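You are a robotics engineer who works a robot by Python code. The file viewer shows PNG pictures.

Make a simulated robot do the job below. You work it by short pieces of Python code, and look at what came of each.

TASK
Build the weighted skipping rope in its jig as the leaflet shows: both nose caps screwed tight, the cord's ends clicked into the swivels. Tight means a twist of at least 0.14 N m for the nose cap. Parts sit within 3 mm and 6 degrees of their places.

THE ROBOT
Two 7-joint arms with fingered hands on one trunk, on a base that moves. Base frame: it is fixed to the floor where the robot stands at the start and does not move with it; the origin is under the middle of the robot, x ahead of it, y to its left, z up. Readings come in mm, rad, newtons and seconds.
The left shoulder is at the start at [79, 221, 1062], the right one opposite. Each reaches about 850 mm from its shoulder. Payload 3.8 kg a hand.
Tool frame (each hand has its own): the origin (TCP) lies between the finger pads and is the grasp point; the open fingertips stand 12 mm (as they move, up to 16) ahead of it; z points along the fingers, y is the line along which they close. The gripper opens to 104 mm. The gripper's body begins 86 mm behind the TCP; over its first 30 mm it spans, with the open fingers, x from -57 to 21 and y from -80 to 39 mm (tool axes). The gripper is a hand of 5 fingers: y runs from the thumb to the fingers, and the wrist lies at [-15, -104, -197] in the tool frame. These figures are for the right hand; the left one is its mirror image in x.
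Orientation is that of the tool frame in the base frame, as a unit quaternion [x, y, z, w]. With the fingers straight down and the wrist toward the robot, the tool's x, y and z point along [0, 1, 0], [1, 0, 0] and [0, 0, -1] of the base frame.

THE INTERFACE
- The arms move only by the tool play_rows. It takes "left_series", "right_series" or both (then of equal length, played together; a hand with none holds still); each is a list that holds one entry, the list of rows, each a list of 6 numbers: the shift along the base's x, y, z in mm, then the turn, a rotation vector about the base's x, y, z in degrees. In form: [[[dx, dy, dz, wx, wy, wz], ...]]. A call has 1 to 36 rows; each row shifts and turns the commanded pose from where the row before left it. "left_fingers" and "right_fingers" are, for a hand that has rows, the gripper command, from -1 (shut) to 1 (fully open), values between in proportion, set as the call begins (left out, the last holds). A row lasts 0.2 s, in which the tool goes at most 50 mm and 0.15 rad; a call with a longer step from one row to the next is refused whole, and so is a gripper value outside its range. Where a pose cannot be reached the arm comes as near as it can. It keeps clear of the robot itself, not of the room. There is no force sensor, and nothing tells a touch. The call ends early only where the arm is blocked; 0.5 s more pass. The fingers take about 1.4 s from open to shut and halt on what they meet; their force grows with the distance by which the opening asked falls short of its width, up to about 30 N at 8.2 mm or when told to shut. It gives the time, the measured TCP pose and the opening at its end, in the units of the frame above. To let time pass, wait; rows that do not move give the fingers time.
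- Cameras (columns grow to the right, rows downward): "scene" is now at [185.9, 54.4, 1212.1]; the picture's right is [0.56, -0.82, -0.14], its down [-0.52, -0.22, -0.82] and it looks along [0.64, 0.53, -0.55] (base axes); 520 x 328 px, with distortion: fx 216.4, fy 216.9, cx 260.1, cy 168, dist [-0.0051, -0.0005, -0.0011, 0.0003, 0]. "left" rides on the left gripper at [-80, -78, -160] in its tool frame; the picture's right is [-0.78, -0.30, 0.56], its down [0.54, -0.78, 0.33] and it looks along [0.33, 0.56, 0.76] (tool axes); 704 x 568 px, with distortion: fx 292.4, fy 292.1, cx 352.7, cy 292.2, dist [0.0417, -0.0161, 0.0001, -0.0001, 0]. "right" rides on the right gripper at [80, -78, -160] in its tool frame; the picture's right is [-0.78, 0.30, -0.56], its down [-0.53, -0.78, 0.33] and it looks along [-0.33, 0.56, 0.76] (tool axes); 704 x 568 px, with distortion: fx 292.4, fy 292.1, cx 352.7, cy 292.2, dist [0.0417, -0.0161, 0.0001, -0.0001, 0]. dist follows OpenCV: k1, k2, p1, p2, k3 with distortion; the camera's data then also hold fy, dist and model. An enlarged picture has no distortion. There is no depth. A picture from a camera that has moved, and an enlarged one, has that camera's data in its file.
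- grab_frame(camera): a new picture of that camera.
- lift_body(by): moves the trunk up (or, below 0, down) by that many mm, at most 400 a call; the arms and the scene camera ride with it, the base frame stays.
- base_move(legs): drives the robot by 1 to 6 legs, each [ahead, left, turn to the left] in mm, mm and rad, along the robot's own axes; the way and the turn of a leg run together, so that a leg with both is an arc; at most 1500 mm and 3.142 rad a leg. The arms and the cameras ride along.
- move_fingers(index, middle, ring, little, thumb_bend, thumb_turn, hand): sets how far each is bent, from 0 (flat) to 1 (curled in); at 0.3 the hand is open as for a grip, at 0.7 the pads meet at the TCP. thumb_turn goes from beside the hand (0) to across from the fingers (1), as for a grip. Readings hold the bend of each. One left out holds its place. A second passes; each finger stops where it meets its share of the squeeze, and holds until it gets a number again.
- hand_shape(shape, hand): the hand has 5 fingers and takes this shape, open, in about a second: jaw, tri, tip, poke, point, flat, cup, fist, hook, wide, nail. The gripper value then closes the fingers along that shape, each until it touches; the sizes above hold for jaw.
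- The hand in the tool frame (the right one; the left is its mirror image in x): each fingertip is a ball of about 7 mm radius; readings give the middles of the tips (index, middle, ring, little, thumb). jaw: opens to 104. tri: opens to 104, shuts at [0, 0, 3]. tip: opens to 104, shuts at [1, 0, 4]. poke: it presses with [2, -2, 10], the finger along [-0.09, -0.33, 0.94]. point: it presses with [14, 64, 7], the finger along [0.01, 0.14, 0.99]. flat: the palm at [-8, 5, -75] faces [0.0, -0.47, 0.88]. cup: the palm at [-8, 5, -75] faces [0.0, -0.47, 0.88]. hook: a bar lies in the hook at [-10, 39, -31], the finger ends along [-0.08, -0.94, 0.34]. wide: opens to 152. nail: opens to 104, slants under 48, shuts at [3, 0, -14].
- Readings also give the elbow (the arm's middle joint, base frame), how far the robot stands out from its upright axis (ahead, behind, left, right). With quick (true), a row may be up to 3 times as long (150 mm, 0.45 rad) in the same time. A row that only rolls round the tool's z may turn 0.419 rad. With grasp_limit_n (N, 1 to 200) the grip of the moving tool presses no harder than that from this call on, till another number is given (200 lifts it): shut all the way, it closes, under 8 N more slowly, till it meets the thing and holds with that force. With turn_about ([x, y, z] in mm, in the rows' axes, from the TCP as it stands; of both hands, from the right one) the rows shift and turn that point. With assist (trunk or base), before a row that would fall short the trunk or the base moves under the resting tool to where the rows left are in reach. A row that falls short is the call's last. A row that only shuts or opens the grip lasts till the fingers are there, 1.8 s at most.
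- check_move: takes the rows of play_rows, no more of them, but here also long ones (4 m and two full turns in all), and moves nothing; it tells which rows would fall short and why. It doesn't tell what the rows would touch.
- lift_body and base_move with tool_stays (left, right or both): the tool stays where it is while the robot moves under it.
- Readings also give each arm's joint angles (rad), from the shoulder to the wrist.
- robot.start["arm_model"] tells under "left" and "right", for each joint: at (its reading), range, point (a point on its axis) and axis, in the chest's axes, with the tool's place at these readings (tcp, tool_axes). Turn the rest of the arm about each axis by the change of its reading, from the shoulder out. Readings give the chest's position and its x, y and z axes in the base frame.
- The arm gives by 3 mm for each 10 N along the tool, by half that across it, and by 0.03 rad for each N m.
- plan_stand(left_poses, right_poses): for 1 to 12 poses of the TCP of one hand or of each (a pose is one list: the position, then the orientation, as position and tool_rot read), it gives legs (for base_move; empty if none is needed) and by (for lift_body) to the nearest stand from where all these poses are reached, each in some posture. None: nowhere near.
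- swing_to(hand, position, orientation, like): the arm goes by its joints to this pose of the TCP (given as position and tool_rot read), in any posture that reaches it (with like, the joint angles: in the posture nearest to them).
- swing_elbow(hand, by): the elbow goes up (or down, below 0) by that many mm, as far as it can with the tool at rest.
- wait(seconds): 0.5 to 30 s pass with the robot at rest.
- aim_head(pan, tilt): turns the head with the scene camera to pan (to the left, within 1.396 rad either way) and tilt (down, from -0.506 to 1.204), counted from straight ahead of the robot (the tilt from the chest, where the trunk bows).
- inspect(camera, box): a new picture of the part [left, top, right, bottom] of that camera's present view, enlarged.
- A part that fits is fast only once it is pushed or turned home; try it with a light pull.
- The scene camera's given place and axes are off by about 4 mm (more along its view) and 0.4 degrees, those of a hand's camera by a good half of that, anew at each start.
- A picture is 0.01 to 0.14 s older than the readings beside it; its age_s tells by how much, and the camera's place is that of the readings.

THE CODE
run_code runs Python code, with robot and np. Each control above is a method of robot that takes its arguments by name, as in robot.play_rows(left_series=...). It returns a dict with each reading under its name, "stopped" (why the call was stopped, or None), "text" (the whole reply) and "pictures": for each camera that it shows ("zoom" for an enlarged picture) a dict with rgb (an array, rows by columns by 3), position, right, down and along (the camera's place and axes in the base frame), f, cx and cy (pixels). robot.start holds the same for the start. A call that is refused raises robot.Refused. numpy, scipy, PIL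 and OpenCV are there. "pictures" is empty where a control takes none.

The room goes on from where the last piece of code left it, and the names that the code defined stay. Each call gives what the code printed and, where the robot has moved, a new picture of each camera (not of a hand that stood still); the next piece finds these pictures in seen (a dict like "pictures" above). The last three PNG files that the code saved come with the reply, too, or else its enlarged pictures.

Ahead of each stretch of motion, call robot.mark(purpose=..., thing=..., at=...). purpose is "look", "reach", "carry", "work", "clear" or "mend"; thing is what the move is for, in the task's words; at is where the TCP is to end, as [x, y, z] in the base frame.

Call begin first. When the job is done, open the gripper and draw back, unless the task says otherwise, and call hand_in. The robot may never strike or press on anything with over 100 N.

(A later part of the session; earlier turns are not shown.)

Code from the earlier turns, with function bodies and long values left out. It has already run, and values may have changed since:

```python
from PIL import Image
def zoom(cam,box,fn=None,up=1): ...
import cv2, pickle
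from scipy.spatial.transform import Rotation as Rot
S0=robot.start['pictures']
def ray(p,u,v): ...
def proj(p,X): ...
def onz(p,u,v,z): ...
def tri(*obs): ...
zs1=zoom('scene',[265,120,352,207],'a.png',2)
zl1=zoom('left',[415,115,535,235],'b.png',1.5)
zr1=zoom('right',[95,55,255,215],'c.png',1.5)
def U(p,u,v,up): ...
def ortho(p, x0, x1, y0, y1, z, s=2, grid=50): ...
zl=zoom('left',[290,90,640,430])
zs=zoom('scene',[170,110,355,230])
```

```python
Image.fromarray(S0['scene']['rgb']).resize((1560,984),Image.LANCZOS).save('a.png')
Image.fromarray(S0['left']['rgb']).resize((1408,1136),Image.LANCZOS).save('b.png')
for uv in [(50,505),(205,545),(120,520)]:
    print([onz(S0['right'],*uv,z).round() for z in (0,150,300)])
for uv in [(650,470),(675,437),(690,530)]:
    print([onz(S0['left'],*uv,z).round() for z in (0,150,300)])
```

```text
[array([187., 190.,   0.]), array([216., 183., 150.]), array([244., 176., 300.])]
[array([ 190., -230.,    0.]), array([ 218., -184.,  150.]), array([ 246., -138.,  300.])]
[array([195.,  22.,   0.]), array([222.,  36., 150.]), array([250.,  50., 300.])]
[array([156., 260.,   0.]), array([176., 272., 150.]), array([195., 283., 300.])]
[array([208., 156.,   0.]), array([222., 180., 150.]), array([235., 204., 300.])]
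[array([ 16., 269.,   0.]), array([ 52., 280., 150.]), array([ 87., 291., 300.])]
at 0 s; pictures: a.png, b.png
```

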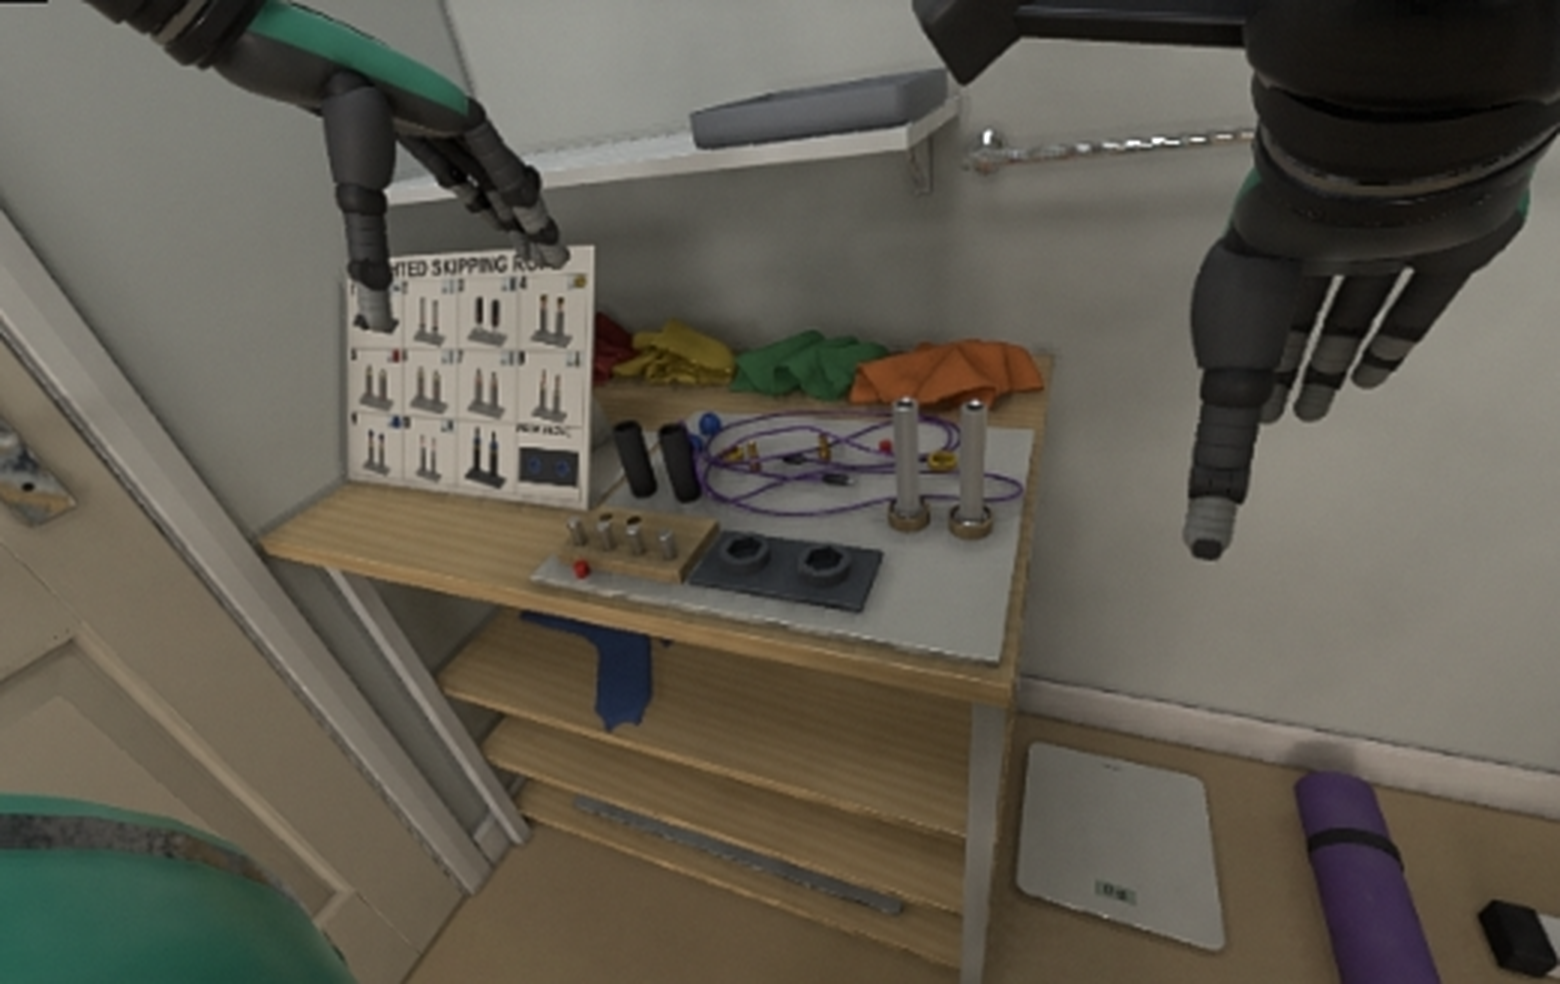

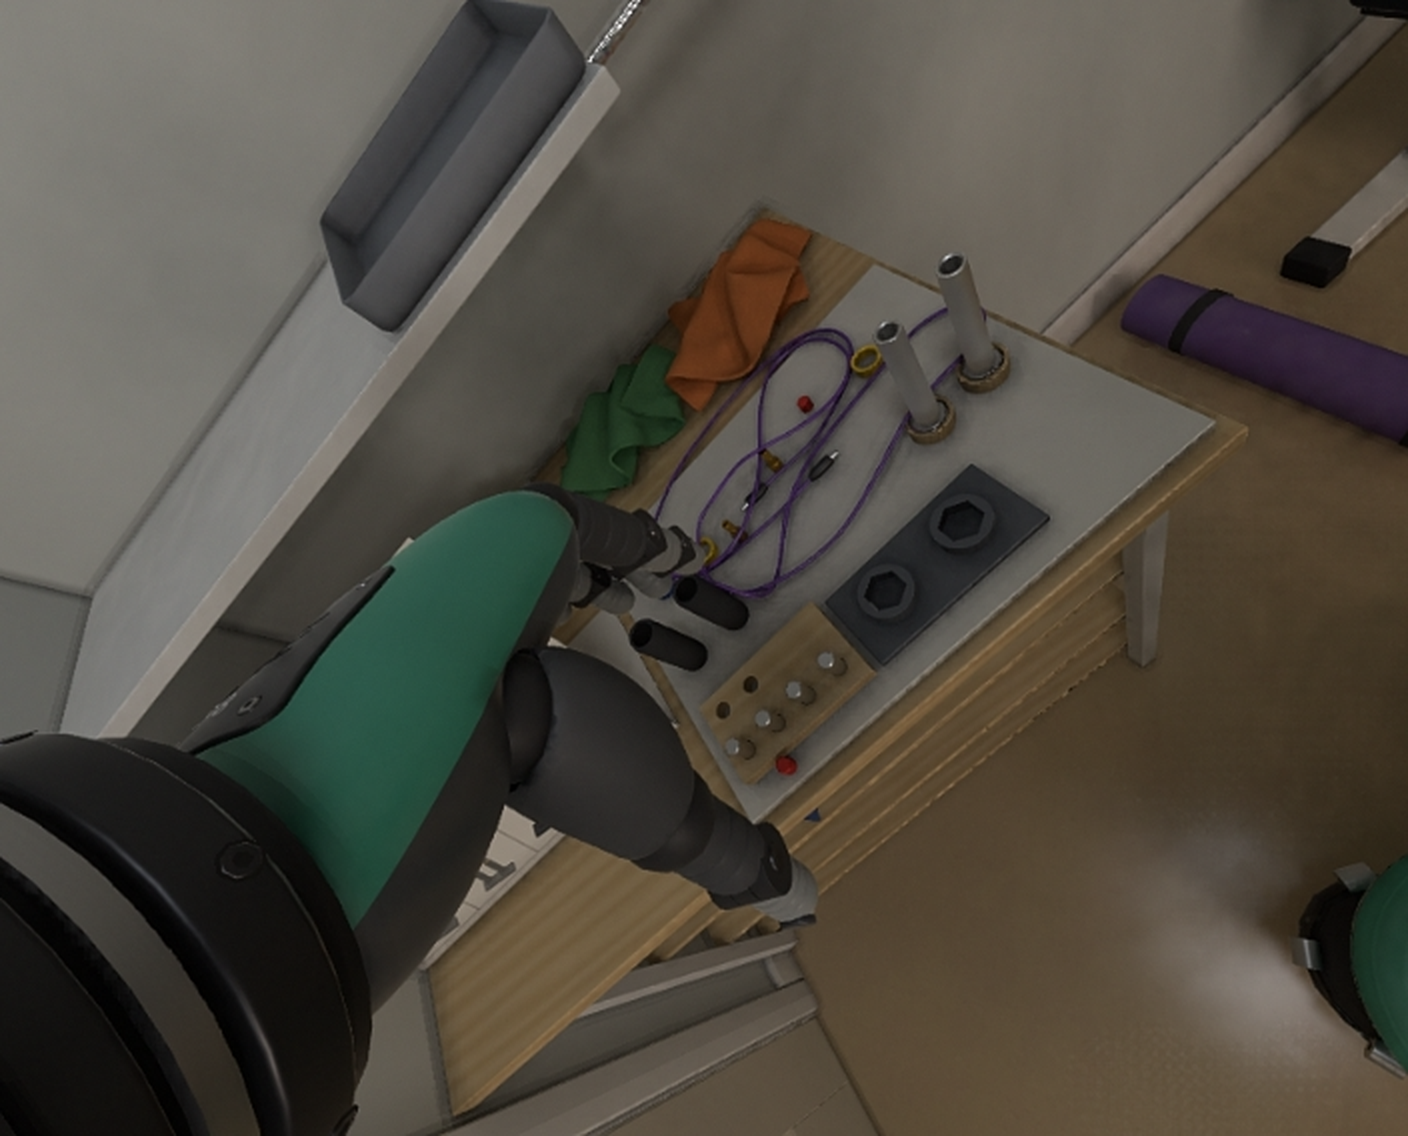

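```python
TH=np.radians(13.0); N=np.array([np.cos(TH),np.sin(TH),0]); L=np.array([-np.sin(TH),np.cos(TH),0]); Z=np.array([0,0,1.])
def uvz(X): X=np.array(X,float); return np.array([X@N,X@L,X[2]]).round(1)
def W(u,v,z): return u*N+v*L+z*Z
s,l=S0['scene'],S0['left']
for name,a,b in [('shelf front right top',(908,127),(603,66)),('shelf fr bot',(908,149),(619,92)),('leaflet top right',(594,246),(410,538)),('leaflet bl',(350,480),(425,968)),('bench fl',(262,540),(455,1112)),('bench fr',(1015,685),(1247,428)),('bench br',(1052,357),(765,207))]:
    X,e=tri(U(s,*a,3),U(l,*b,2)); print(name,X,e,uvz(X))
print(uvz(onz(s,590/3,507/3,808)))
AM=robot.start['arm_model']
def fk(side,q,full=False):
    m=AM[side]; T=np.eye(4); pts=[]
    for i in range(7):
        p=np.array(m['point'][i]); a=np.array(m['axis'][i]); a=a/np.linalg.norm(a)
        pts.append((T@np.r_[p,1])[:3])
        R=Rot.from_rotvec(a*(q[i]-m['at'][i])).as_matrix()
        Ti=np.eye(4);Ti[:3,:3]=R;Ti[:3,3]=p-R@p;T=T@Ti
    P=(T@np.r_[m['tcp'],1])[:3]; R=T[:3,:3]@np.array(m['tool_axes']).T
    return (P,R,np.array(pts)) if full else (P,R)
for sd in AM:
    pts=np.array(AM[sd]['point']); print(np.linalg.norm(np.diff(pts,axis=0),axis=1), np.linalg.norm(pts[3]-pts[1]),np.linalg.norm(pts[5]-pts[3]))
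def Rdown(yaw):  # tool y along base direction yaw (deg)
    return Rot.from_euler('z',yaw,degrees=True)*Rot.from_matrix(np.array([[0,1,0],[1,0,0],[0,0,-1.]]).T)
def pose(P,R): return list(map(float,P))+list(map(float,R.as_quat()))
lp=[pose(W(u,v,z),Rdown(13+y)) for u,v,z,y in [(889,451,830,-10),(571,438,825,-30),(625,276,1050,-30),(720,454,900,-20),(806,380,825,-20)]]
rp=[pose(W(u,v,z),Rdown(13+y)) for u,v,z,y in [(849,198,825,10),(722,82,930,20),(625,196,1050,30),(625,276,1050,30),(820,263,840,20)]]
print(robot.plan_stand(left_poses=lp,right_poses=rp)['text'])
```

```text
shelf front right top [ 816.8  358.3 1145.2] [7.6, 7.6] [ 876.5  165.4 1145.2]
shelf fr bot [ 818.3  359.4 1127.7] [6.8, 6.8] [ 878.2  166.1 1127.7]
leaflet top right [ 670.1  663.3 1080.4] [4.4, 4.4] [ 802.1  495.6 1080.4]
leaflet bl [ 444.9 1020.9  832. ] [2.9, 2.9] [663.1 894.7 832. ]
bench fl [318.3 989.7 826.7] [3.7, 3.7] [532.8 892.7 826.7]
bench fr [531.5 146.3 794.8] [4.7, 4.7] [550.8  23.  794.8]
bench br [1142.8  290.6  802. ] [3.6, 3.6] [1178.9   26.1  802. ]
[693.9 519.7 808. ]
[ 69.1         87.58515856 206.55623932 109.04022194 223.00603131
  54.97353909] 293.50311753029126 329.28501332432364
[ 69.          87.57265555 206.54268324 108.96724278 223.11299828
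  55.03635162] 293.46858434933034 329.32991057600583
legs: [[225.0, 150.0, 0.0], [0.0, 0.0, 0.262]]
by: 0.0
at 0 s; pictures: scene
```

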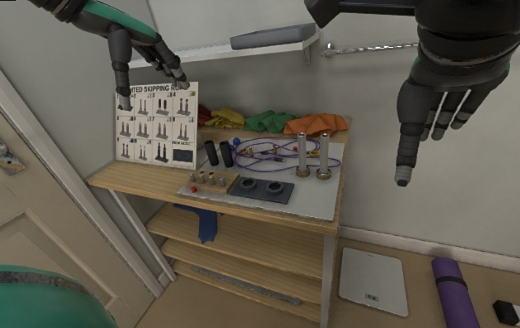

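```python
from scipy.optimize import least_squares
def jac(side,q):
    m=AM[side]; T=np.eye(4); ps=[];ax=[]
    for i in range(7):
        p=np.array(m['point'][i]); a=np.array(m['axis'][i]); a=a/np.linalg.norm(a)
        ps.append(T[:3,:3]@p+T[:3,3]); ax.append(T[:3,:3]@a)
        th=q[i]-m['at'][i]; K=np.array([[0,-a[2],a[1]],[a[2],0,-a[0]],[-a[1],a[0],0]])
        R=np.eye(3)+np.sin(th)*K+(1-np.cos(th))*K@K
        Ti=np.eye(4);Ti[:3,:3]=R;Ti[:3,3]=p-R@p;T=T@Ti
    P=T[:3,:3]@m['tcp']+T[:3,3]; R=T[:3,:3]@np.array(m['tool_axes']).T
    ps=np.array(ps);ax=np.array(ax)
    return P,R,np.vstack([np.cross(ax,P-ps).T/300,ax.T]),ps
def ik(side,Pc,Rc,q0,it=60):
    rg=np.array(AM[side]['range']); q=np.array(q0,float)
    for k in range(it):
        P,R,J,ps=jac(side,q)
        e=np.r_[(Pc-P)/300,Rot.from_matrix(Rc@R.T).as_rotvec()]
        Jp=J.T@np.linalg.inv(J@J.T+1e-3*np.eye(6))
        g=np.exp(-(q-rg[:,0])/0.25)-np.exp(-(rg[:,1]-q)/0.25)
        dq=Jp@e+(np.eye(7)-Jp@J)@g*(0.4 if k<it-8 else 0)
        q=np.clip(q+dq*min(1,0.4/(np.abs(dq).max()+1e-9)),rg[:,0],rg[:,1])
    P,R,J,ps=jac(side,q); e=np.r_[(Pc-P)/300,Rot.from_matrix(Rc@R.T).as_rotvec()]
    mg=np.minimum(q-rg[:,0],rg[:,1]-q)
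    return q,(mg.min() if np.linalg.norm(e)<0.01 else -np.linalg.norm(e)),ps
C0=np.array(robot.start['chest position']); CA0=np.array(robot.start['chest axes']).T
def chest(u,v,hd,lift):
    Rz=Rot.from_euler('z',13+hd,degrees=True).as_matrix()
    return W(u,v,0)+Rz@(C0+[1.4,0,lift]),Rz@CA0
def test(side,st,P,R,q0=None):
    c,A=chest(*st); return ik(side,A.T@(P-c),A.T@R.as_matrix(),AM[side]['at'] if q0 is None else q0)
TP=[(722,82,930,30),(625,196,935,30),(625,196,1060,45),(625,276,1060,45),(625,196,980,-10),(625,276,980,120),(720,454,890,45),(825,126,820,30),(849,198,820,30),(571,438,820,60),(609,460,860,45),(889,451,825,45)]
for st in [(200,280,0,100),(200,280,0,200),(240,280,0,200),(240,330,0,200),(240,330,0,280),(240,250,15,200),(240,300,15,200),(240,250,25,200)]:
    print(st,[round(test('right',st,W(u,v,z),Rdown(13+y))[1],2) for u,v,z,y in TP])
```

```text
(200, 280, 0, 100) [np.float64(0.27), np.float64(0.09), np.float64(0.19), np.float64(0.28), np.float64(0.1), np.float64(-1.02), np.float64(0.51), np.float64(0.3), np.float64(0.39), np.float64(0.47), np.float64(0.51), np.float64(-0.45)]
(200, 280, 0, 200) [np.float64(0.39), np.float64(0.19), np.float64(0.13), np.float64(0.23), np.float64(0.15), np.float64(-1.19), np.float64(0.46), np.float64(0.36), np.float64(0.4), np.float64(0.25), np.float64(0.32), np.float64(-0.53)]
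(240, 280, 0, 200) [np.float64(0.37), np.float64(0.06), np.float64(-0.01), np.float64(0.09), np.float64(0.03), np.float64(-1.09), np.float64(0.49), np.float64(0.52), np.float64(0.59), np.float64(0.15), np.float64(0.26), np.float64(-0.43)]
(240, 330, 0, 200) [np.float64(0.23), np.float64(0.03), np.float64(-0.05), np.float64(0.02), np.float64(-0.09), np.float64(-1.17), np.float64(0.48), np.float64(0.39), np.float64(0.5), np.float64(0.11), np.float64(0.2), np.float64(-0.29)]
(240, 330, 0, 280) [np.float64(0.4), np.float64(0.06), np.float64(0.02), np.float64(0.07), np.float64(0.09), np.float64(-1.31), np.float64(0.33), np.float64(0.47), np.float64(0.52), np.float64(-0.02), np.float64(0.03), np.float64(-0.5)]
(240, 250, 15, 200) [np.float64(0.18), np.float64(-0.17), np.float64(-0.37), np.float64(-0.12), np.float64(-0.18), np.float64(-0.96), np.float64(0.42), np.float64(0.41), np.float64(0.39), np.float64(0.06), np.float64(0.23), np.float64(0.25)]
(240, 300, 15, 200) [np.float64(0.22), np.float64(-0.27), np.float64(-0.46), np.float64(-0.29), np.float64(-0.38), np.float64(-1.05), np.float64(0.36), np.float64(0.51), np.float64(0.46), np.float64(-0.02), np.float64(0.15), np.float64(0.36)]
(240, 250, 25, 200) [np.float64(0.1), np.float64(-0.43), np.float64(-0.79), np.float64(-0.4), np.float64(-0.44), np.float64(-0.94), np.float64(0.33), np.float64(0.3), np.float64(0.31), np.float64(-0.03), np.float64(0.18), np.float64(0.57)]
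at 0 s; pictures: none, as the robot has not moved
```

```python
def scan(side,st,u,v,z,yaws,q0=None):
    out={}; i0=int(np.argmin(np.abs(np.array(yaws)-(15 if side=='right' else -15))))
    for seq in (yaws[i0:],yaws[i0::-1]):
        q=q0
        for y in seq:
            q,m,ps=test(side,st,W(u,v,z),Rdown(13+y),q); out[y]=m
    return ' '.join('%5.2f'%out[y] if out[y]>-0.005 else '   - ' for y in yaws)
yaws=list(range(-60,121,15)); print(' '*22,' '.join('%5d'%y for y in yaws))
for st in [(160,330,0,200),(200,330,0,300),(200,250,10,200),(200,420,-10,200),(200,330,0,100)]:
    print(st)
    for P in [(625,196,980),(625,276,980),(625,276,1060),(722,82,930),(571,438,820),(720,454,890),(889,451,825),(849,198,820)]:
        print('%22s'%(P,),scan('right',st,*P,yaws))
q,m,ps=test('right',(200,330,0,200),W(625,196,980),Rdown(13+30)); print(q.round(2),m)
```

```text
-60   -45   -30   -15     0    15    30    45    60    75    90   105   120
(160, 330, 0, 200)
       (625, 196, 980)  0.37  0.36  0.28  0.22  0.19  0.20  0.24  0.26    -     -     -     -     - 
       (625, 276, 980)  0.39  0.42  0.43  0.35  0.30  0.28  0.30  0.35  0.12    -     -     -     - 
      (625, 276, 1060)  0.36  0.40  0.39  0.31  0.25  0.24  0.25  0.30  0.03    -     -     -     - 
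        (722, 82, 930)  0.48  0.52  0.43  0.40  0.47  0.55  0.12    -     -     -     -     -     - 
       (571, 438, 820)  0.10  0.17  0.24  0.31  0.32  0.23  0.16  0.16  0.34  0.42  0.02    -     - 
       (720, 454, 890)    -   0.04  0.17  0.28  0.37  0.46  0.53  0.56  0.04    -     -     -     - 
       (889, 451, 825)    -     -     -     -     -     -     -     -     -     -     -     -     - 
       (849, 198, 820)  0.27  0.51  0.56  0.52  0.56  0.56    -     -     -     -     -     -     - 
(200, 330, 0, 300)
       (625, 196, 980)  0.37  0.39  0.31  0.17  0.06  0.06  0.22  0.32  0.11    -     -     -     - 
       (625, 276, 980)  0.37  0.40  0.42  0.34  0.20  0.11  0.15  0.33  0.38    -     -     -     - 
      (625, 276, 1060)  0.39  0.41  0.33  0.25  0.20  0.17  0.18  0.23  0.28    -     -     -     - 
        (722, 82, 930)  0.48  0.33  0.21  0.13  0.16  0.34  0.39    -     -     -     -     -     - 
       (571, 438, 820)  0.04  0.11  0.17  0.23  0.16  0.07    -     -   0.08  0.37  0.09    -     - 
       (720, 454, 890)    -     -   0.12  0.22  0.31  0.30  0.30  0.45  0.28    -     -     -     - 
       (889, 451, 825)    -     -     -     -     -     -     -     -     -     -     -     -     - 
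       (849, 198, 820)    -   0.40  0.46  0.39  0.36  0.57    -     -     -     -     -     -     - 
(200, 250, 10, 200)
       (625, 196, 980)  0.36  0.26  0.17  0.09  0.03  0.01  0.02  0.06  0.13    -     -     -     - 
       (625, 276, 980)  0.37  0.40  0.38  0.29  0.21  0.17  0.15  0.17  0.22  0.12    -     -     - 
      (625, 276, 1060)  0.34  0.38  0.34  0.24  0.17  0.12  0.10  0.13  0.18  0.02    -     -     - 
        (722, 82, 930)  0.36  0.42  0.35  0.29  0.29  0.32  0.37  0.02    -     -     -     -     - 
       (571, 438, 820)  0.03  0.09  0.15  0.22  0.29  0.29  0.21  0.14  0.18  0.39  0.34  0.00    - 
       (720, 454, 890)    -   0.04  0.16  0.27  0.36  0.46  0.47  0.55  0.49    -     -     -     - 
       (889, 451, 825)    -     -     -     -     -     -     -     -     -     -     -     -     - 
       (849, 198, 820)  0.58  0.60  0.50  0.42  0.36  0.39  0.63    -     -     -     -     -     - 
(200, 420, -10, 200)
       (625, 196, 980)  0.34  0.26  0.19  0.16  0.16  0.19  0.25    -     -     -     -     -     - 
       (625, 276, 980)  0.41  0.36  0.28  0.22  0.19  0.20  0.24  0.29    -     -     -     -     - 
      (625, 276, 1060)  0.39  0.32  0.23  0.17  0.14  0.15  0.19  0.19    -     -     -     -     - 
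        (722, 82, 930)  0.56  0.47  0.42  0.45  0.60  0.28    -     -     -     -     -     -     - 
       (571, 438, 820)  0.20  0.26  0.32  0.33  0.22  0.10  0.03  0.12  0.35  0.30  0.01    -     - 
       (720, 454, 890)  0.09  0.19  0.28  0.37  0.45  0.43  0.50  0.52    -     -     -     -     - 
       (889, 451, 825)    -     -     -     -     -     -     -     -     -     -     -     -     - 
       (849, 198, 820)  0.43  0.57  0.51  0.50  0.60  0.33    -     -     -     -     -     -     - 
(200, 330, 0, 100)
       (625, 196, 980)  0.29  0.19  0.10  0.04  0.01  0.01  0.05  0.12    -     -     -     -     - 
       (625, 276, 980)  0.35  0.37  0.27  0.18  0.13  0.10  0.11  0.16  0.13    -     -     -     - 
      (625, 276, 1060)  0.27  0.31  0.32  0.24  0.18  0.16  0.17  0.21  0.10    -     -     -     - 
        (722, 82, 930)  0.34  0.42  0.36  0.33  0.34  0.38  0.09    -     -     -     -     -     - 
       (571, 438, 820)  0.09  0.14  0.21  0.29  0.38  0.42  0.34  0.32  0.44  0.49    -     -     - 
       (720, 454, 890)  0.04  0.14  0.24  0.35  0.45  0.54  0.62  0.67  0.26    -     -     -     - 
       (889, 451, 825)    -     -     -     -   0.07  0.19  0.22    -     -     -     -     -     - 
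       (849, 198, 820)  0.52  0.64  0.59  0.54  0.56  0.69  0.26    -     -     -     -     -     - 
[ 1.41  1.25 -1.48  2.42 -2.33  0.99 -2.33] 0.09681769703522836
at 0 s; pictures: none, as the robot has not moved
```

```python
import itertools,time
TP=[(722,82,930,15),(625,196,940,15),(625,196,980,-30),(625,196,980,45),(625,276,1060,30),(571,438,820,70),(609,460,860,40),(849,198,820,15),(889,451,825,40)]
res=[];t=time.time()
for st in itertools.product((190,215,240),(300,360,420),(-5,5,15),(60,130,200)):
    c,A=chest(*st)
    ms=[ik('right',A.T@(W(u,v,z)-c),A.T@Rdown(13+y).as_matrix(),[1.4,0.9,-1.3,1.9,-2.1,1.2,-2.0],30)[1] for u,v,z,y in TP]
    res.append((min(ms),st,np.round(ms,2)))
res.sort(key=lambda r:-r[0])
for r_ in res[:12]: print(r_[1],r_[2])
print(time.time()-t)
```

```text
(190, 300, 5, 60) [ 0.33  0.    0.13  0.11  0.23  0.47  0.54  0.67 -0.03]
(240, 300, -5, 60) [ 0.28 -0.04  0.12  0.07  0.22  0.48  0.46  0.63  0.04]
(190, 360, 5, 130) [ 0.4  -0.03  0.02  0.09  0.07  0.44  0.34  0.61 -0.04]
(190, 300, 15, 200) [ 0.32 -0.04  0.02  0.01 -0.05  0.24  0.19  0.39  0.04]
(190, 360, 5, 60) [ 0.35 -0.06  0.04  0.07  0.16  0.33  0.37  0.55  0.05]
(215, 360, -5, 60) [ 0.37  0.02  0.1   0.11  0.21  0.4   0.44  0.55 -0.07]
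(215, 360, 5, 200) [ 0.39  0.   -0.02  0.05 -0.08  0.27  0.14  0.46  0.01]
(240, 300, 5, 200) [ 0.26 -0.08  0.02 -0.06 -0.07  0.21  0.2   0.32  0.15]
(240, 360, -5, 130) [ 0.35 -0.09  0.    0.05  0.04  0.43  0.33  0.58  0.05]
(240, 420, -5, 200) [ 0.31  0.05 -0.02 -0.11 -0.04  0.32  0.11  0.57 -0.11]
(215, 300, 5, 130) [ 0.26 -0.11  0.04  0.    0.06  0.43  0.37  0.5   0.09]
(240, 420, -5, 60) [ 0.18 -0.11 -0.07 -0.12  0.1   0.2   0.22  0.47  0.11]
29.853890895843506
at 0 s; pictures: none, as the robot has not moved
```

```python
yaws=list(range(-90,91,15)); print(' '*22,' '.join('%5d'%y for y in yaws))
for st in [(160,300,0,120),(160,260,0,150)]:
    print(st)
    for P in [(625,196,940),(625,276,980),(625,276,1060),(722,82,930),(571,438,820),(720,454,890),(806,380,820),(840,442,825),(889,451,825),(849,198,820)]:
        print('%22s'%(P,),scan('right',st,*P,yaws))
    for P in [(625,276,980),(625,196,980),(889,451,825),(571,438,820)]:
        print('L%21s'%(P,),scan('left',st,*P,yaws))
for P,y in [((625,196,940),15),((625,276,1060),30),((625,276,980),60)]:
    q,m,ps=test('right',(160,300,0,120),W(*P),Rdown(13+y)); c,A=chest(160,300,0,120); print(q.round(2),round(m,2),uvz(c+A@ps[3]))
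```

```text
-90   -75   -60   -45   -30   -15     0    15    30    45    60    75    90
(160, 300, 0, 120)
       (625, 196, 940)  0.31  0.34  0.37  0.39  0.30  0.23  0.19  0.19  0.22  0.28    -     -     - 
       (625, 276, 980)  0.27  0.31  0.36  0.41  0.46  0.37  0.31  0.29  0.29  0.34  0.12    -     - 
      (625, 276, 1060)  0.20  0.25  0.30  0.35  0.41  0.40  0.34  0.32  0.32  0.37  0.08    -     - 
        (722, 82, 930)  0.30  0.34  0.40  0.48  0.53  0.50  0.50  0.54  0.16    -     -     -     - 
       (571, 438, 820)    -     -   0.02  0.09  0.17  0.25  0.34  0.41  0.35  0.37  0.52  0.39    - 
       (720, 454, 890)    -     -     -     -   0.10  0.22  0.32  0.41  0.48  0.52  0.07    -     - 
       (806, 380, 820)    -     -     -     -   0.16  0.30  0.40  0.48  0.52  0.06    -     -     - 
       (840, 442, 825)    -     -     -     -     -     -     -   0.07  0.12    -     -     -     - 
       (889, 451, 825)    -     -     -     -     -     -     -     -     -     -     -     -     - 
       (849, 198, 820)    -     -   0.41  0.55  0.62  0.59  0.62  0.62  0.11    -     -     -     - 
L      (625, 276, 980)  0.00  0.03  0.04  0.02    -     -     -     -     -     -     -     -     - 
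L      (625, 196, 980)    -     -     -     -     -     -     -     -     -     -     -     -     - 
L      (889, 451, 825)    -     -     -     -     -     -     -     -     -     -     -     -     - 
L      (571, 438, 820)  0.51  0.41  0.32  0.24  0.18  0.14  0.14  0.17  0.22  0.27  0.18  0.09  0.00
(160, 260, 0, 150)
       (625, 196, 940)  0.32  0.35  0.39  0.42  0.40  0.32  0.27  0.26  0.27  0.33  0.06    -     - 
       (625, 276, 980)  0.25  0.30  0.35  0.41  0.46  0.48  0.41  0.37  0.37  0.40  0.27    -     - 
      (625, 276, 1060)  0.20  0.25  0.31  0.37  0.43  0.48  0.41  0.38  0.37  0.41  0.19    -     - 
        (722, 82, 930)  0.31  0.36  0.42  0.49  0.58  0.51  0.53  0.55  0.34    -     -     -     - 
       (571, 438, 820)    -     -     -     -   0.05  0.14  0.22  0.30  0.33  0.34  0.48  0.38    - 
       (720, 454, 890)    -     -     -     -     -   0.04  0.16  0.26  0.33  0.37  0.04    -     - 
       (806, 380, 820)    -     -     -     -     -   0.05  0.21  0.30  0.35    -     -     -     - 
       (840, 442, 825)    -     -     -     -     -     -     -     -     -     -     -     -     - 
       (889, 451, 825)    -     -     -     -     -     -     -     -     -     -     -     -     - 
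       (849, 198, 820)    -     -     -   0.37  0.51  0.58  0.60  0.68  0.17    -     -     -     - 
L      (625, 276, 980)  0.09  0.12  0.13  0.11  0.07  0.01    -     -     -     -     -     -     - 
L      (625, 196, 980)    -     -     -     -     -     -     -     -     -     -     -     -     - 
L      (889, 451, 825)    -     -     -     -     -     -     -     -     -     -     -     -     - 
L      (571, 438, 820)  0.58  0.49  0.39  0.31  0.24  0.20  0.18  0.20  0.24  0.30  0.25  0.16  0.07
[ 1.67  1.02 -1.59  2.33 -2.31  1.23 -1.97] 0.19 [ 416.2 -154.6 1157.7]
[ 1.98  0.78 -1.5   2.19 -1.88  1.26 -2.19] 0.32 [ 463.5 -107.1 1222.5]
[ 1.94  0.85 -1.72  2.1  -1.68  0.85 -2.88] 0.12 [ 452.8 -121.9 1206. ]
at 0 s; pictures: none, as the robot has not moved
```

```python
from scipy.ndimage import gaussian_filter1d
ST={'r':robot.start}
def upd(r):
    if 'right_position' in r: ST['r']=r
    if r.get('stopped'): print('STOPPED:',r['stopped'])
    return r
def cur(side='right'):
    r=ST['r']; return np.array(r[side+'_position'],float),Rot.from_quat(r[side+'_tool_rot'])
def rows_for(P0,R0,wps,v=40,w=0.12,sm=0.55):
    # wps: list of (P,R or None[,speed mm/row]); smooth path through them
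    Ps=[np.array(P0,float)];Vs=[np.zeros(3)];ts=[0.];Rp=R0
    for wp in wps:
        R=wp[1] if wp[1] is not None else Rp; vv=wp[2] if len(wp)>2 else v
        d=np.linalg.norm(np.array(wp[0])-Ps[-1]); a=(R*Rp.inv()).magnitude()
        ts.append(ts[-1]+max(d/vv,a/w,1e-3)); Ps.append(np.array(wp[0],float)); Vs.append((R*R0.inv()).as_rotvec()); Rp=R
    Y=np.hstack([Ps,Vs]); pad=1.6*sm
    n=max(1,int(np.ceil(ts[-1]+2*pad-0.5))); tt=np.linspace(-pad-3,ts[-1]+pad+3,2000)
    D=np.stack([np.interp(tt,ts,Y[:,k]) for k in range(6)],1)
    if sm>0: D=gaussian_filter1d(D,sm/(tt[1]-tt[0]),axis=0,mode='nearest')
    tq=np.linspace(-pad,ts[-1]+pad,n+1); Q=np.stack([np.interp(tq,tt,D[:,k]) for k in range(6)],1); Q[0]=Y[0];Q[-1]=Y[-1]
    rows=[]
    for a,b in zip(Q[:-1],Q[1:]):
        dr=(Rot.from_rotvec(b[3:])*Rot.from_rotvec(a[3:]).inv()).as_rotvec(degrees=True)
        rows.append([float(x) for x in np.r_[b[:3]-a[:3],dr]])
    return rows
def rep(side='right'):
    r=ST['r'];P,R=cur(side); M=R.as_matrix()
    print(side,'t',r['time'],'uvz',uvz(P),'yaw %.1f'%(np.degrees(np.arctan2(M[:,1]@L,M[:,1]@N))),'zaxis',np.round([M[:,2]@N,M[:,2]@L,M[2,2]],3),'open',r[side+'_opening'],'q',np.round(r[side+'_joint angles'],2))
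def go(wps,side='right',fingers=None,limit=None,check=False,frm=None,extra=0,**kw):
    P0,R0=cur(side) if frm is None else frm
    rows=rows_for(P0,R0,wps,**kw)+[[0.]*6]*extra
    if check: 
        t=robot.check_move(**{side+'_series':[rows]})['text']; print(len(rows),'rows:',t); return
    a={side+'_series':[rows]}
    if fingers is not None: a[side+'_fingers']=fingers
    if limit is not None: a['grasp_limit_n']=limit
    r=upd(robot.play_rows(**a)); rep(side); return r
CAML=dict(p=np.array([-80,-78,-160.]),R=None)
def camtool(side):
    p=S0[side]; P=np.array(robot.start[side+'_position']);R=Rot.from_quat(robot.start[side+'_tool_rot']).as_matrix()
    return R.T@(p['position']-P),R.T@np.stack([p['right'],p['down'],p['along']],1)
print(camtool('left'),camtool('right'))
def look_pose(side,C,T,ang_r,ang_d,roll):
    pc,Rc=camtool(side)
    d=(T-C)/np.linalg.norm(T-C); up=Z-d*(d@Z); up/=np.linalg.norm(up); up=Rot.from_rotvec(d*np.radians(roll)).apply(up)
    dc=np.array([np.tan(np.radians(ang_r)),np.tan(np.radians(ang_d)),1]);dc/=np.linalg.norm(dc)
    rc=np.array([1.,0,0])*(1 if side=='left' else -1); rc=rc-dc*(dc@rc); rc/=np.linalg.norm(rc)
    Rw=np.stack([d,up,np.cross(d,up)],1)@np.stack([dc,rc,np.cross(dc,rc)],1).T
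    Rt=Rot.from_matrix(Rw@Rc.T); return C-Rt.apply(pc),Rt
st=(170,290,0,130); c,A=chest(*st)
for C in [(500,660,1110),(540,640,1100)]:
  for ad in (-15,0,15):
    for roll in (-30,0,30):
        P,R=look_pose('left',W(*C),W(625,236,950),33,ad,roll)
        q,m,ps=test('left',st,P,R)
        print(C,ad,roll,uvz(P),'wrist',uvz(c+A@ps[5]),'elbow',uvz(c+A@ps[3]),round(m,2),q.round(2),round(np.degrees((R*Rdown(13).inv()).magnitude())))
```

```text
(array([ -79.08815341,  -78.96292634, -158.92369318]), array([[-0.77577974,  0.53619709,  0.33261433],
       [-0.29866933, -0.77628255,  0.55501751],
       [ 0.55585948,  0.33130582,  0.76247133]])) (array([  78.67523234,  -77.67523234, -159.02146426]), array([[-0.77698577, -0.53472966, -0.33202203],
       [ 0.29748577, -0.77687034,  0.55502203],
       [-0.55478135,  0.33235817,  0.76275618]]))
(500, 660, 1110) -15 -30 [ 424.8  503.2 1023.4] wrist [ 407.3  708.8 1109.7] elbow [  84.3  703.2 1045.8] 0.06 [-0.68  0.64  0.9   2.45  2.05 -1.59  1.55] 111
(500, 660, 1110) -15 0 [452.6 530.2 973.4] wrist [ 425.7  726.3 1077.6] elbow [  99.6  707.9 1036.1] 0.19 [-0.61  0.67  0.79  2.33  1.89 -1.48  0.97] 87
(500, 660, 1110) -15 30 [503.9 555.6 946.2] wrist [ 459.1  742.7 1060.4] elbow [ 132.6  720.  1024.1] 0.33 [-0.47  0.73  0.68  2.18  1.82 -1.34  0.46] 65
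(500, 660, 1110) 0 -30 [459.7 514.2 988.1] wrist [ 402.5  697.6 1102.8] elbow [  81.4  687.7 1030.5] 0.03 [-0.64  0.57  0.85  2.49  1.78 -1.48  1.5 ] 104
(500, 660, 1110) 0 0 [501.  537.2 959.5] wrist [ 423.2  717.  1067.4] elbow [ 100.5  684.8 1010.1] 0.17 [-0.53  0.57  0.73  2.34  1.7  -1.32  0.93] 82
(500, 660, 1110) 0 30 [553.6 553.9 956.4] wrist [ 460.3  735.  1048.7] elbow [138.6 693.4 992.3] 0.33 [-0.36  0.62  0.62  2.18  1.75 -1.18  0.39] 65
(500, 660, 1110) 15 -30 [501.  531.5 964.2] wrist [ 400.2  685.7 1091.2] elbow [  81.5  667.1 1010.5] 0.01 [-0.58  0.49  0.78  2.5   1.51 -1.35  1.46] 98
(500, 660, 1110) 15 0 [550.7 547.9 959.6] wrist [ 424.9  707.  1054.1] elbow [106.  661.1 986.2] 0.17 [-0.45  0.48  0.67  2.34  1.55 -1.13  0.88] 80
(500, 660, 1110) 15 30 [598.5 554.3 980.1] wrist [ 466.6  726.1 1036. ] elbow [150.1 667.8 966.3] 0.35 [-0.27  0.51  0.58  2.17  1.74 -1.02  0.29] 69
(540, 640, 1100) -15 -30 [ 452.6  489.7 1013.2] wrist [ 451.5  696.  1099.8] elbow [ 128.4  737.1 1051.4] 0.14 [-0.58  0.82  0.74  2.37  2.05 -1.52  1.54] 109
(540, 640, 1100) -15 0 [482.5 514.6 963.2] wrist [ 471.2  712.1 1067.7] elbow [ 144.   740.4 1044.4] 0.27 [-0.5   0.85  0.62  2.24  1.9  -1.4   0.97] 85
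(540, 640, 1100) -15 30 [535.6 535.8 936.1] wrist [ 505.8  725.7 1050.5] elbow [ 177.6  746.1 1033.7] 0.42 [-0.33  0.89  0.47  2.09  1.85 -1.26  0.44] 65
(540, 640, 1100) 0 -30 [488.2 498.  978. ] wrist [ 445.7  685.2 1092.8] elbow [ 123.7  724.3 1036.4] 0.11 [-0.54  0.75  0.69  2.4   1.78 -1.39  1.51] 101
(540, 640, 1100) 0 0 [531.2 517.7 949.3] wrist [ 467.9  703.  1057.5] elbow [ 141.6  718.  1016. ] 0.26 [-0.42  0.73  0.56  2.25  1.7  -1.24  0.94] 80
(540, 640, 1100) 0 30 [585.  530.1 946.2] wrist [ 506.4  718.  1038.8] elbow [180.  715.7 995.3] 0.43 [-0.22  0.74  0.43  2.09  1.75 -1.13  0.38] 64
(540, 640, 1100) 15 -30 [530.8 512.  954.1] wrist [ 442.5  673.6 1081.2] elbow [ 121.5  705.7 1015.3] 0.09 [-0.49  0.67  0.62  2.42  1.5  -1.26  1.5 ] 96
(540, 640, 1100) 15 0 [581.6 524.4 949.5] wrist [ 468.8  692.8 1044.2] elbow [144.5 691.2 987.2] 0.26 [-0.34  0.62  0.5   2.25  1.53 -1.07  0.9 ] 78
(540, 640, 1100) 15 30 [629.8 527.  970. ] wrist [ 511.9  708.6 1026.1] elbow [189.  685.9 965.9] 0.44 [-0.13  0.6   0.4   2.07  1.73 -0.98  0.28] 68
at 0 s; pictures: none, as the robot has not moved
```

```python
st=(170,290,0,130)
Pobs,Robs=look_pose('left',W(510,700,1110),W(625,236,950),33,-8,25)
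print(uvz(Pobs))
# the same pose relative to the robot as it stands now
Rz=Rot.from_euler('z',-13,degrees=True)
Pl=Rz.apply(Pobs-W(170,290,0))+[-1.4,0,0]; Rl=Rz*Robs
robot.mark(purpose='reach',thing='handle tube',at=[float(x) for x in W(661,347,1167)])
r=upd(robot.lift_body(by=130)); print(r['text'])
go([(Pl,Rl)],side='left',check=True)
```

```text
[524.2 587.  952.6]
time: 2.1
left_position: [402.7, 440.4, 1252.2]
left_tool_rot: [0.707, 0.707, 0.001, 0.001]
left_opening: 103.6
left_shape: jaw
left_bend: [0.3, 0.3, 0.3, 0.3, 0.3, 0.97]
left_fingertips: [[-5.5, 57.8, 2.6], [11.8, 59.5, 4.3], [28.6, 59.5, -0.1], [42.6, 56.3, -19.1], [0.6, -58.2, 2.5]]
left_joint angles: [0.466, 1.644, 0.325, 1.808, 1.656, -1.609, 0.262]
left_elbow: [48.8, 511.2, 1245.8]
right_position: [490.7, 57.9, 1166.2]
right_tool_rot: [0.707, 0.707, 0.001, 0.001]
right_opening: 103.6
right_shape: jaw
right_bend: [0.3, 0.3, 0.3, 0.3, 0.3, 0.97]
right_fingertips: [[6.0, 57.8, 2.4], [-10.3, 59.4, 3.9], [-27.7, 59.7, 0.1], [-43.1, 57.3, -19.1], [0.2, -59.3, 2.6]]
right_joint angles: [1.946, 0.271, -1.426, 1.642, -1.909, 1.637, -1.805]
right_elbow: [308.7, -273.4, 1292.2]
trunk travel left (down, up): [-280.0, 176.0]
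robot x, y, heading: [-1.5, -0.2, -0.002]
stands out: [567.0, 316.0, 573.0, 332.0]
chest position: [-4.2, -0.4, 1207.6]
chest axes: [[0.9964, 0.0, -0.0847], [0.0, 1.0, -0.0002], [0.0847, 0.0002, 0.9964]]
head pan, tilt: [0.616, 0.387]
12 rows: every row is in reach
left fingertips at the last pose, as now bent (base frame): [[407.0, 287.0, 939.0], [402.0, 294.0, 923.0], [399.0, 305.0, 910.0], [396.0, 328.0, 906.0], [297.0, 299.0, 977.0]]
at 2 s; pictures: scene, right, left
```

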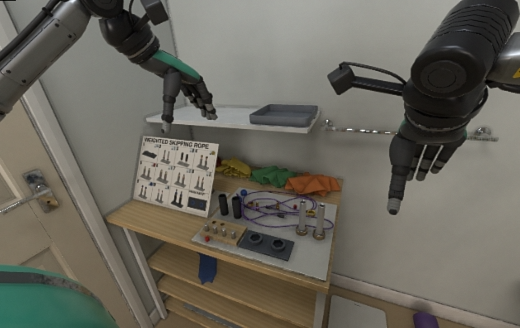

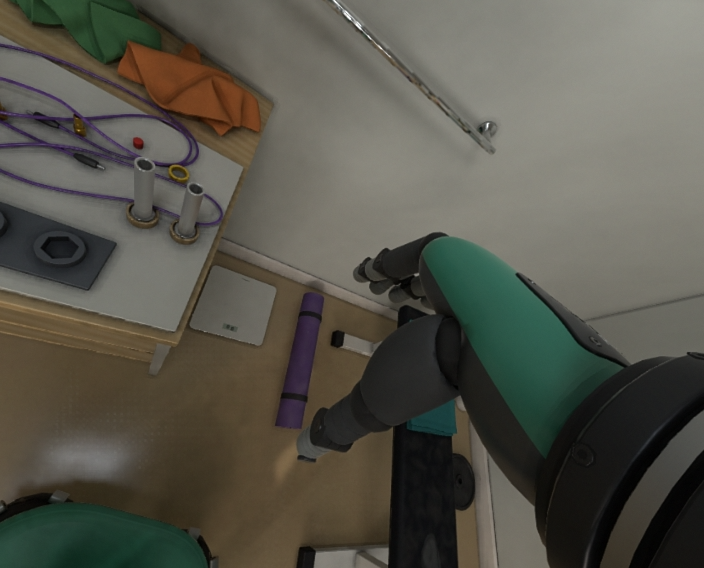

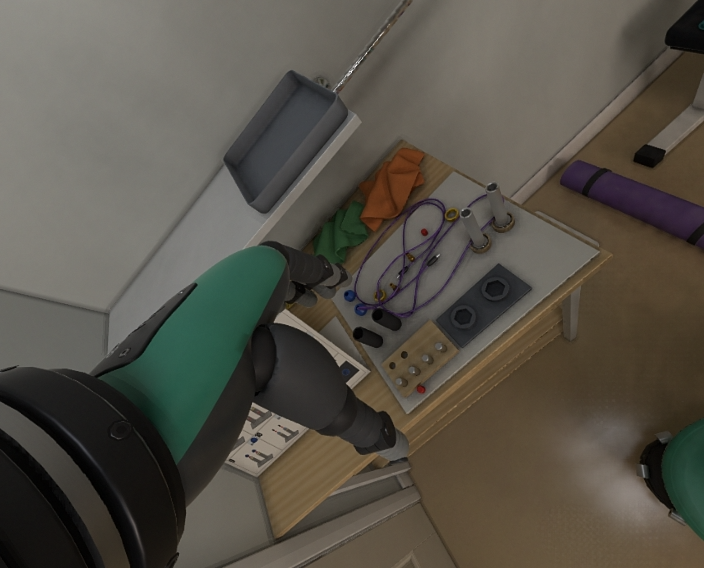

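```python
C0=np.array(ST['r']['chest position'])-[0,0,130]; CA0=np.array(ST['r']['chest axes']).T
S1=dict(seen)
for sd in ('left','right'):
    P,R=cur(sd); print(R.inv().apply(S1[sd]['position']-P))
za=zoom('scene',[130,130,225,222],'a.png',2.5)
zb=zoom('left',[335,190,475,335],'b.png',1.8)
zc=zoom('left',[255,280,420,420],'c.png',1.5)
zd=zoom('left',[430,170,545,340]); ze=zoom('right',[0,130,230,300]); zf=zoom('scene',[190,180,340,280])
```

```text
[ -78.8         -78.54508793 -160.92283605]
[  78.4         -77.15018546 -159.11888286]
at 2 s; pictures: a.png, b.png, c.png
```

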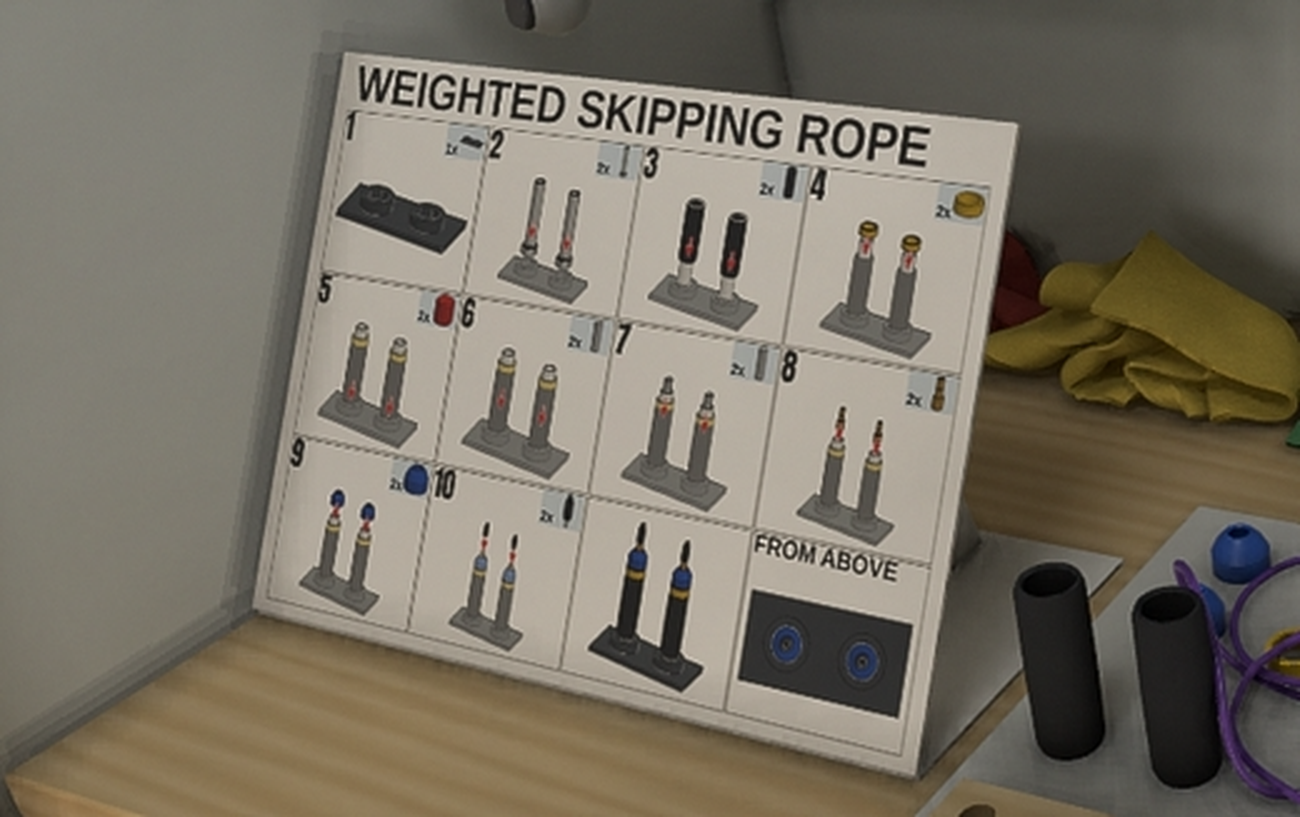

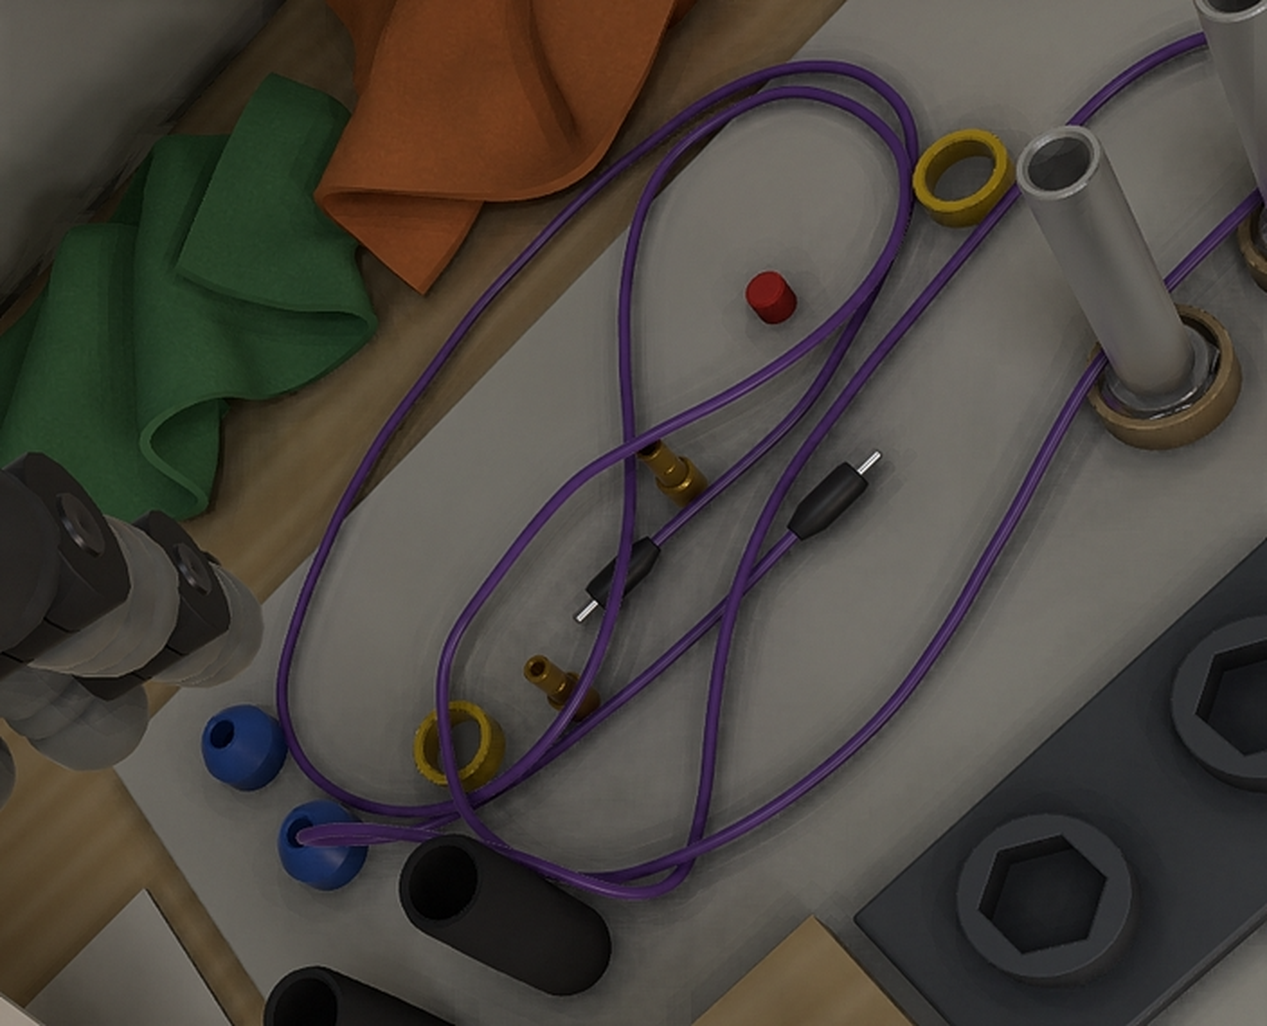

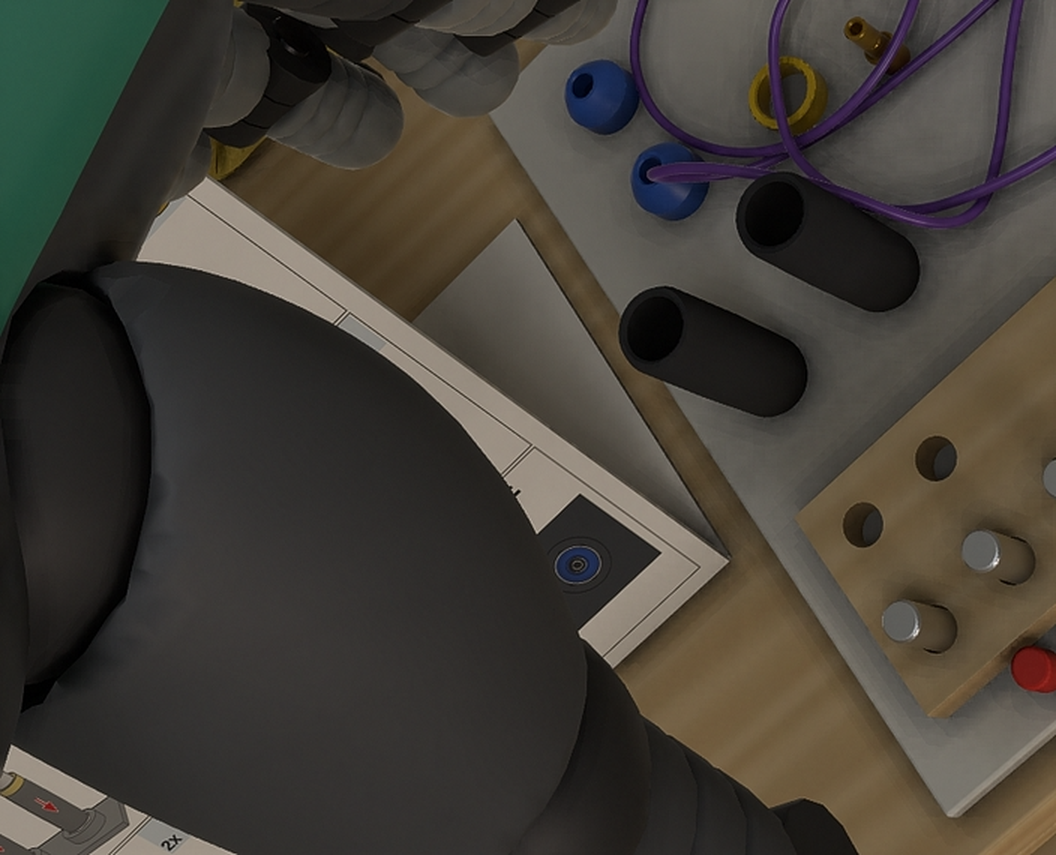

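```python
SU,SV=205,290
Pl=Rz.apply(Pobs-W(SU,SV,0))+[-1.4,0,0]; Rl=Rz*Robs
robot.mark(purpose='clear',thing='left arm away from the side wall',at=[float(x) for x in Pl])
r=go([(Pl,Rl)],side='left'); print(r['stands out'],r['left_elbow'],r['chest position'])
S2=dict(r['pictures']); print(S2.keys())
```

```text
left t 5.0 uvz [374.4 218.1 955.6] yaw -17.5 zaxis [-0.42  -0.821 -0.387] open 103.6 q [-0.28  0.48  0.67  2.03  1.64 -1.65  0.46]
[567.0, 316.0, 545.0, 332.0] [-35.3, 368.6, 960.9] [-4.7, 0.6, 1208.3]
dict_keys([])
at 5 s; pictures: scene, left
```

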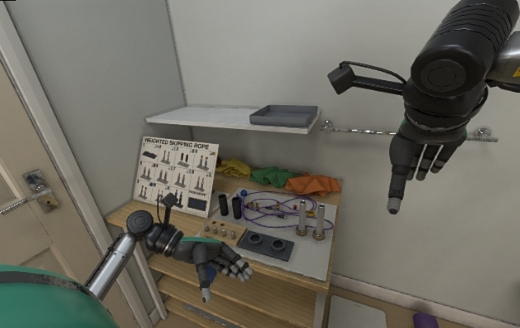

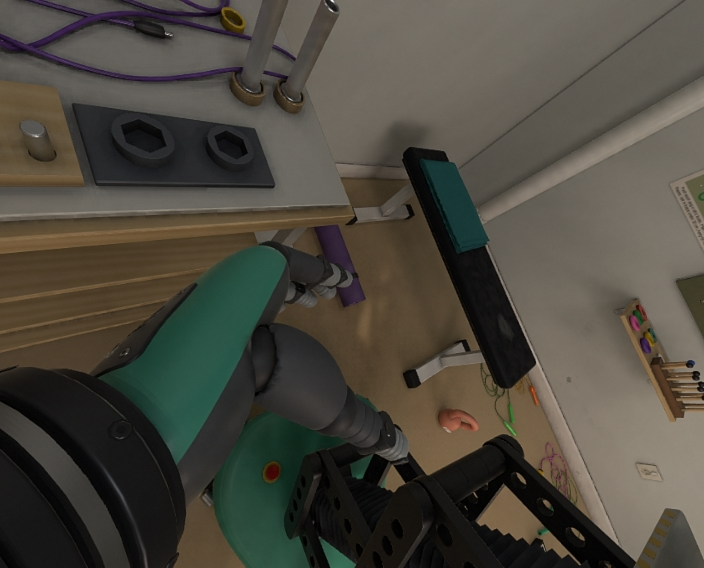

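```python
S2=dict(seen)
def onplane(p,u,v,n,d):
    o,r=ray(p,u,v); return o+r*(d-o@n)/(r@n)
zg=zoom('scene',[0,140,120,260],'a.png',2)
zh=zoom('left',[0,0,340,230])
for uv in [(37,188),(0,212),(35,200),(70,200),(100,220)]:
    print(uv,[uvz(onplane(S2['scene'],*uv,L,d)) for d in (830,900,950)])
print('bench left corner',uvz(onz(S2['scene'],105.5,219.5,808)), 'leaflet bl',uvz(onz(S2['scene'],133,201,808)))
print('door base',uvz(onz(S0['scene'],156,296,0)),uvz(onz(S0['scene'],135,327,0)),uvz(onz(S0['scene'],175,280,0)))
```

```text
(37, 188) [array([ 365. ,  830. , 1078.8]), array([ 386. ,  900. , 1053.4]), array([ 401. ,  950. , 1035.2])]
(0, 212) [array([ 277.5,  830. , 1057.6]), array([ 290.8,  900. , 1030.3]), array([ 300.4,  950. , 1010.9])]
(35, 200) [array([ 347.9,  830. , 1048.8]), array([ 367.4,  900. , 1020.8]), array([ 381.3,  950. , 1000.8])]
(70, 200) [array([ 420.7,  830. , 1001.4]), array([446.5, 900. , 969.2]), array([465. , 950. , 946.2])]
(100, 220) [array([472.7, 830. , 879.3]), array([503.1, 900. , 836.5]), array([524.8, 950. , 805.9])]
bench left corner [533.6 926.6 808. ] leaflet bl [673.6 932.3 808. ]
door base [489.3 966.5   0. ] [328.2 959.6   0. ] [602.5 919.4   0. ]
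at 5 s; pictures: a.png
```

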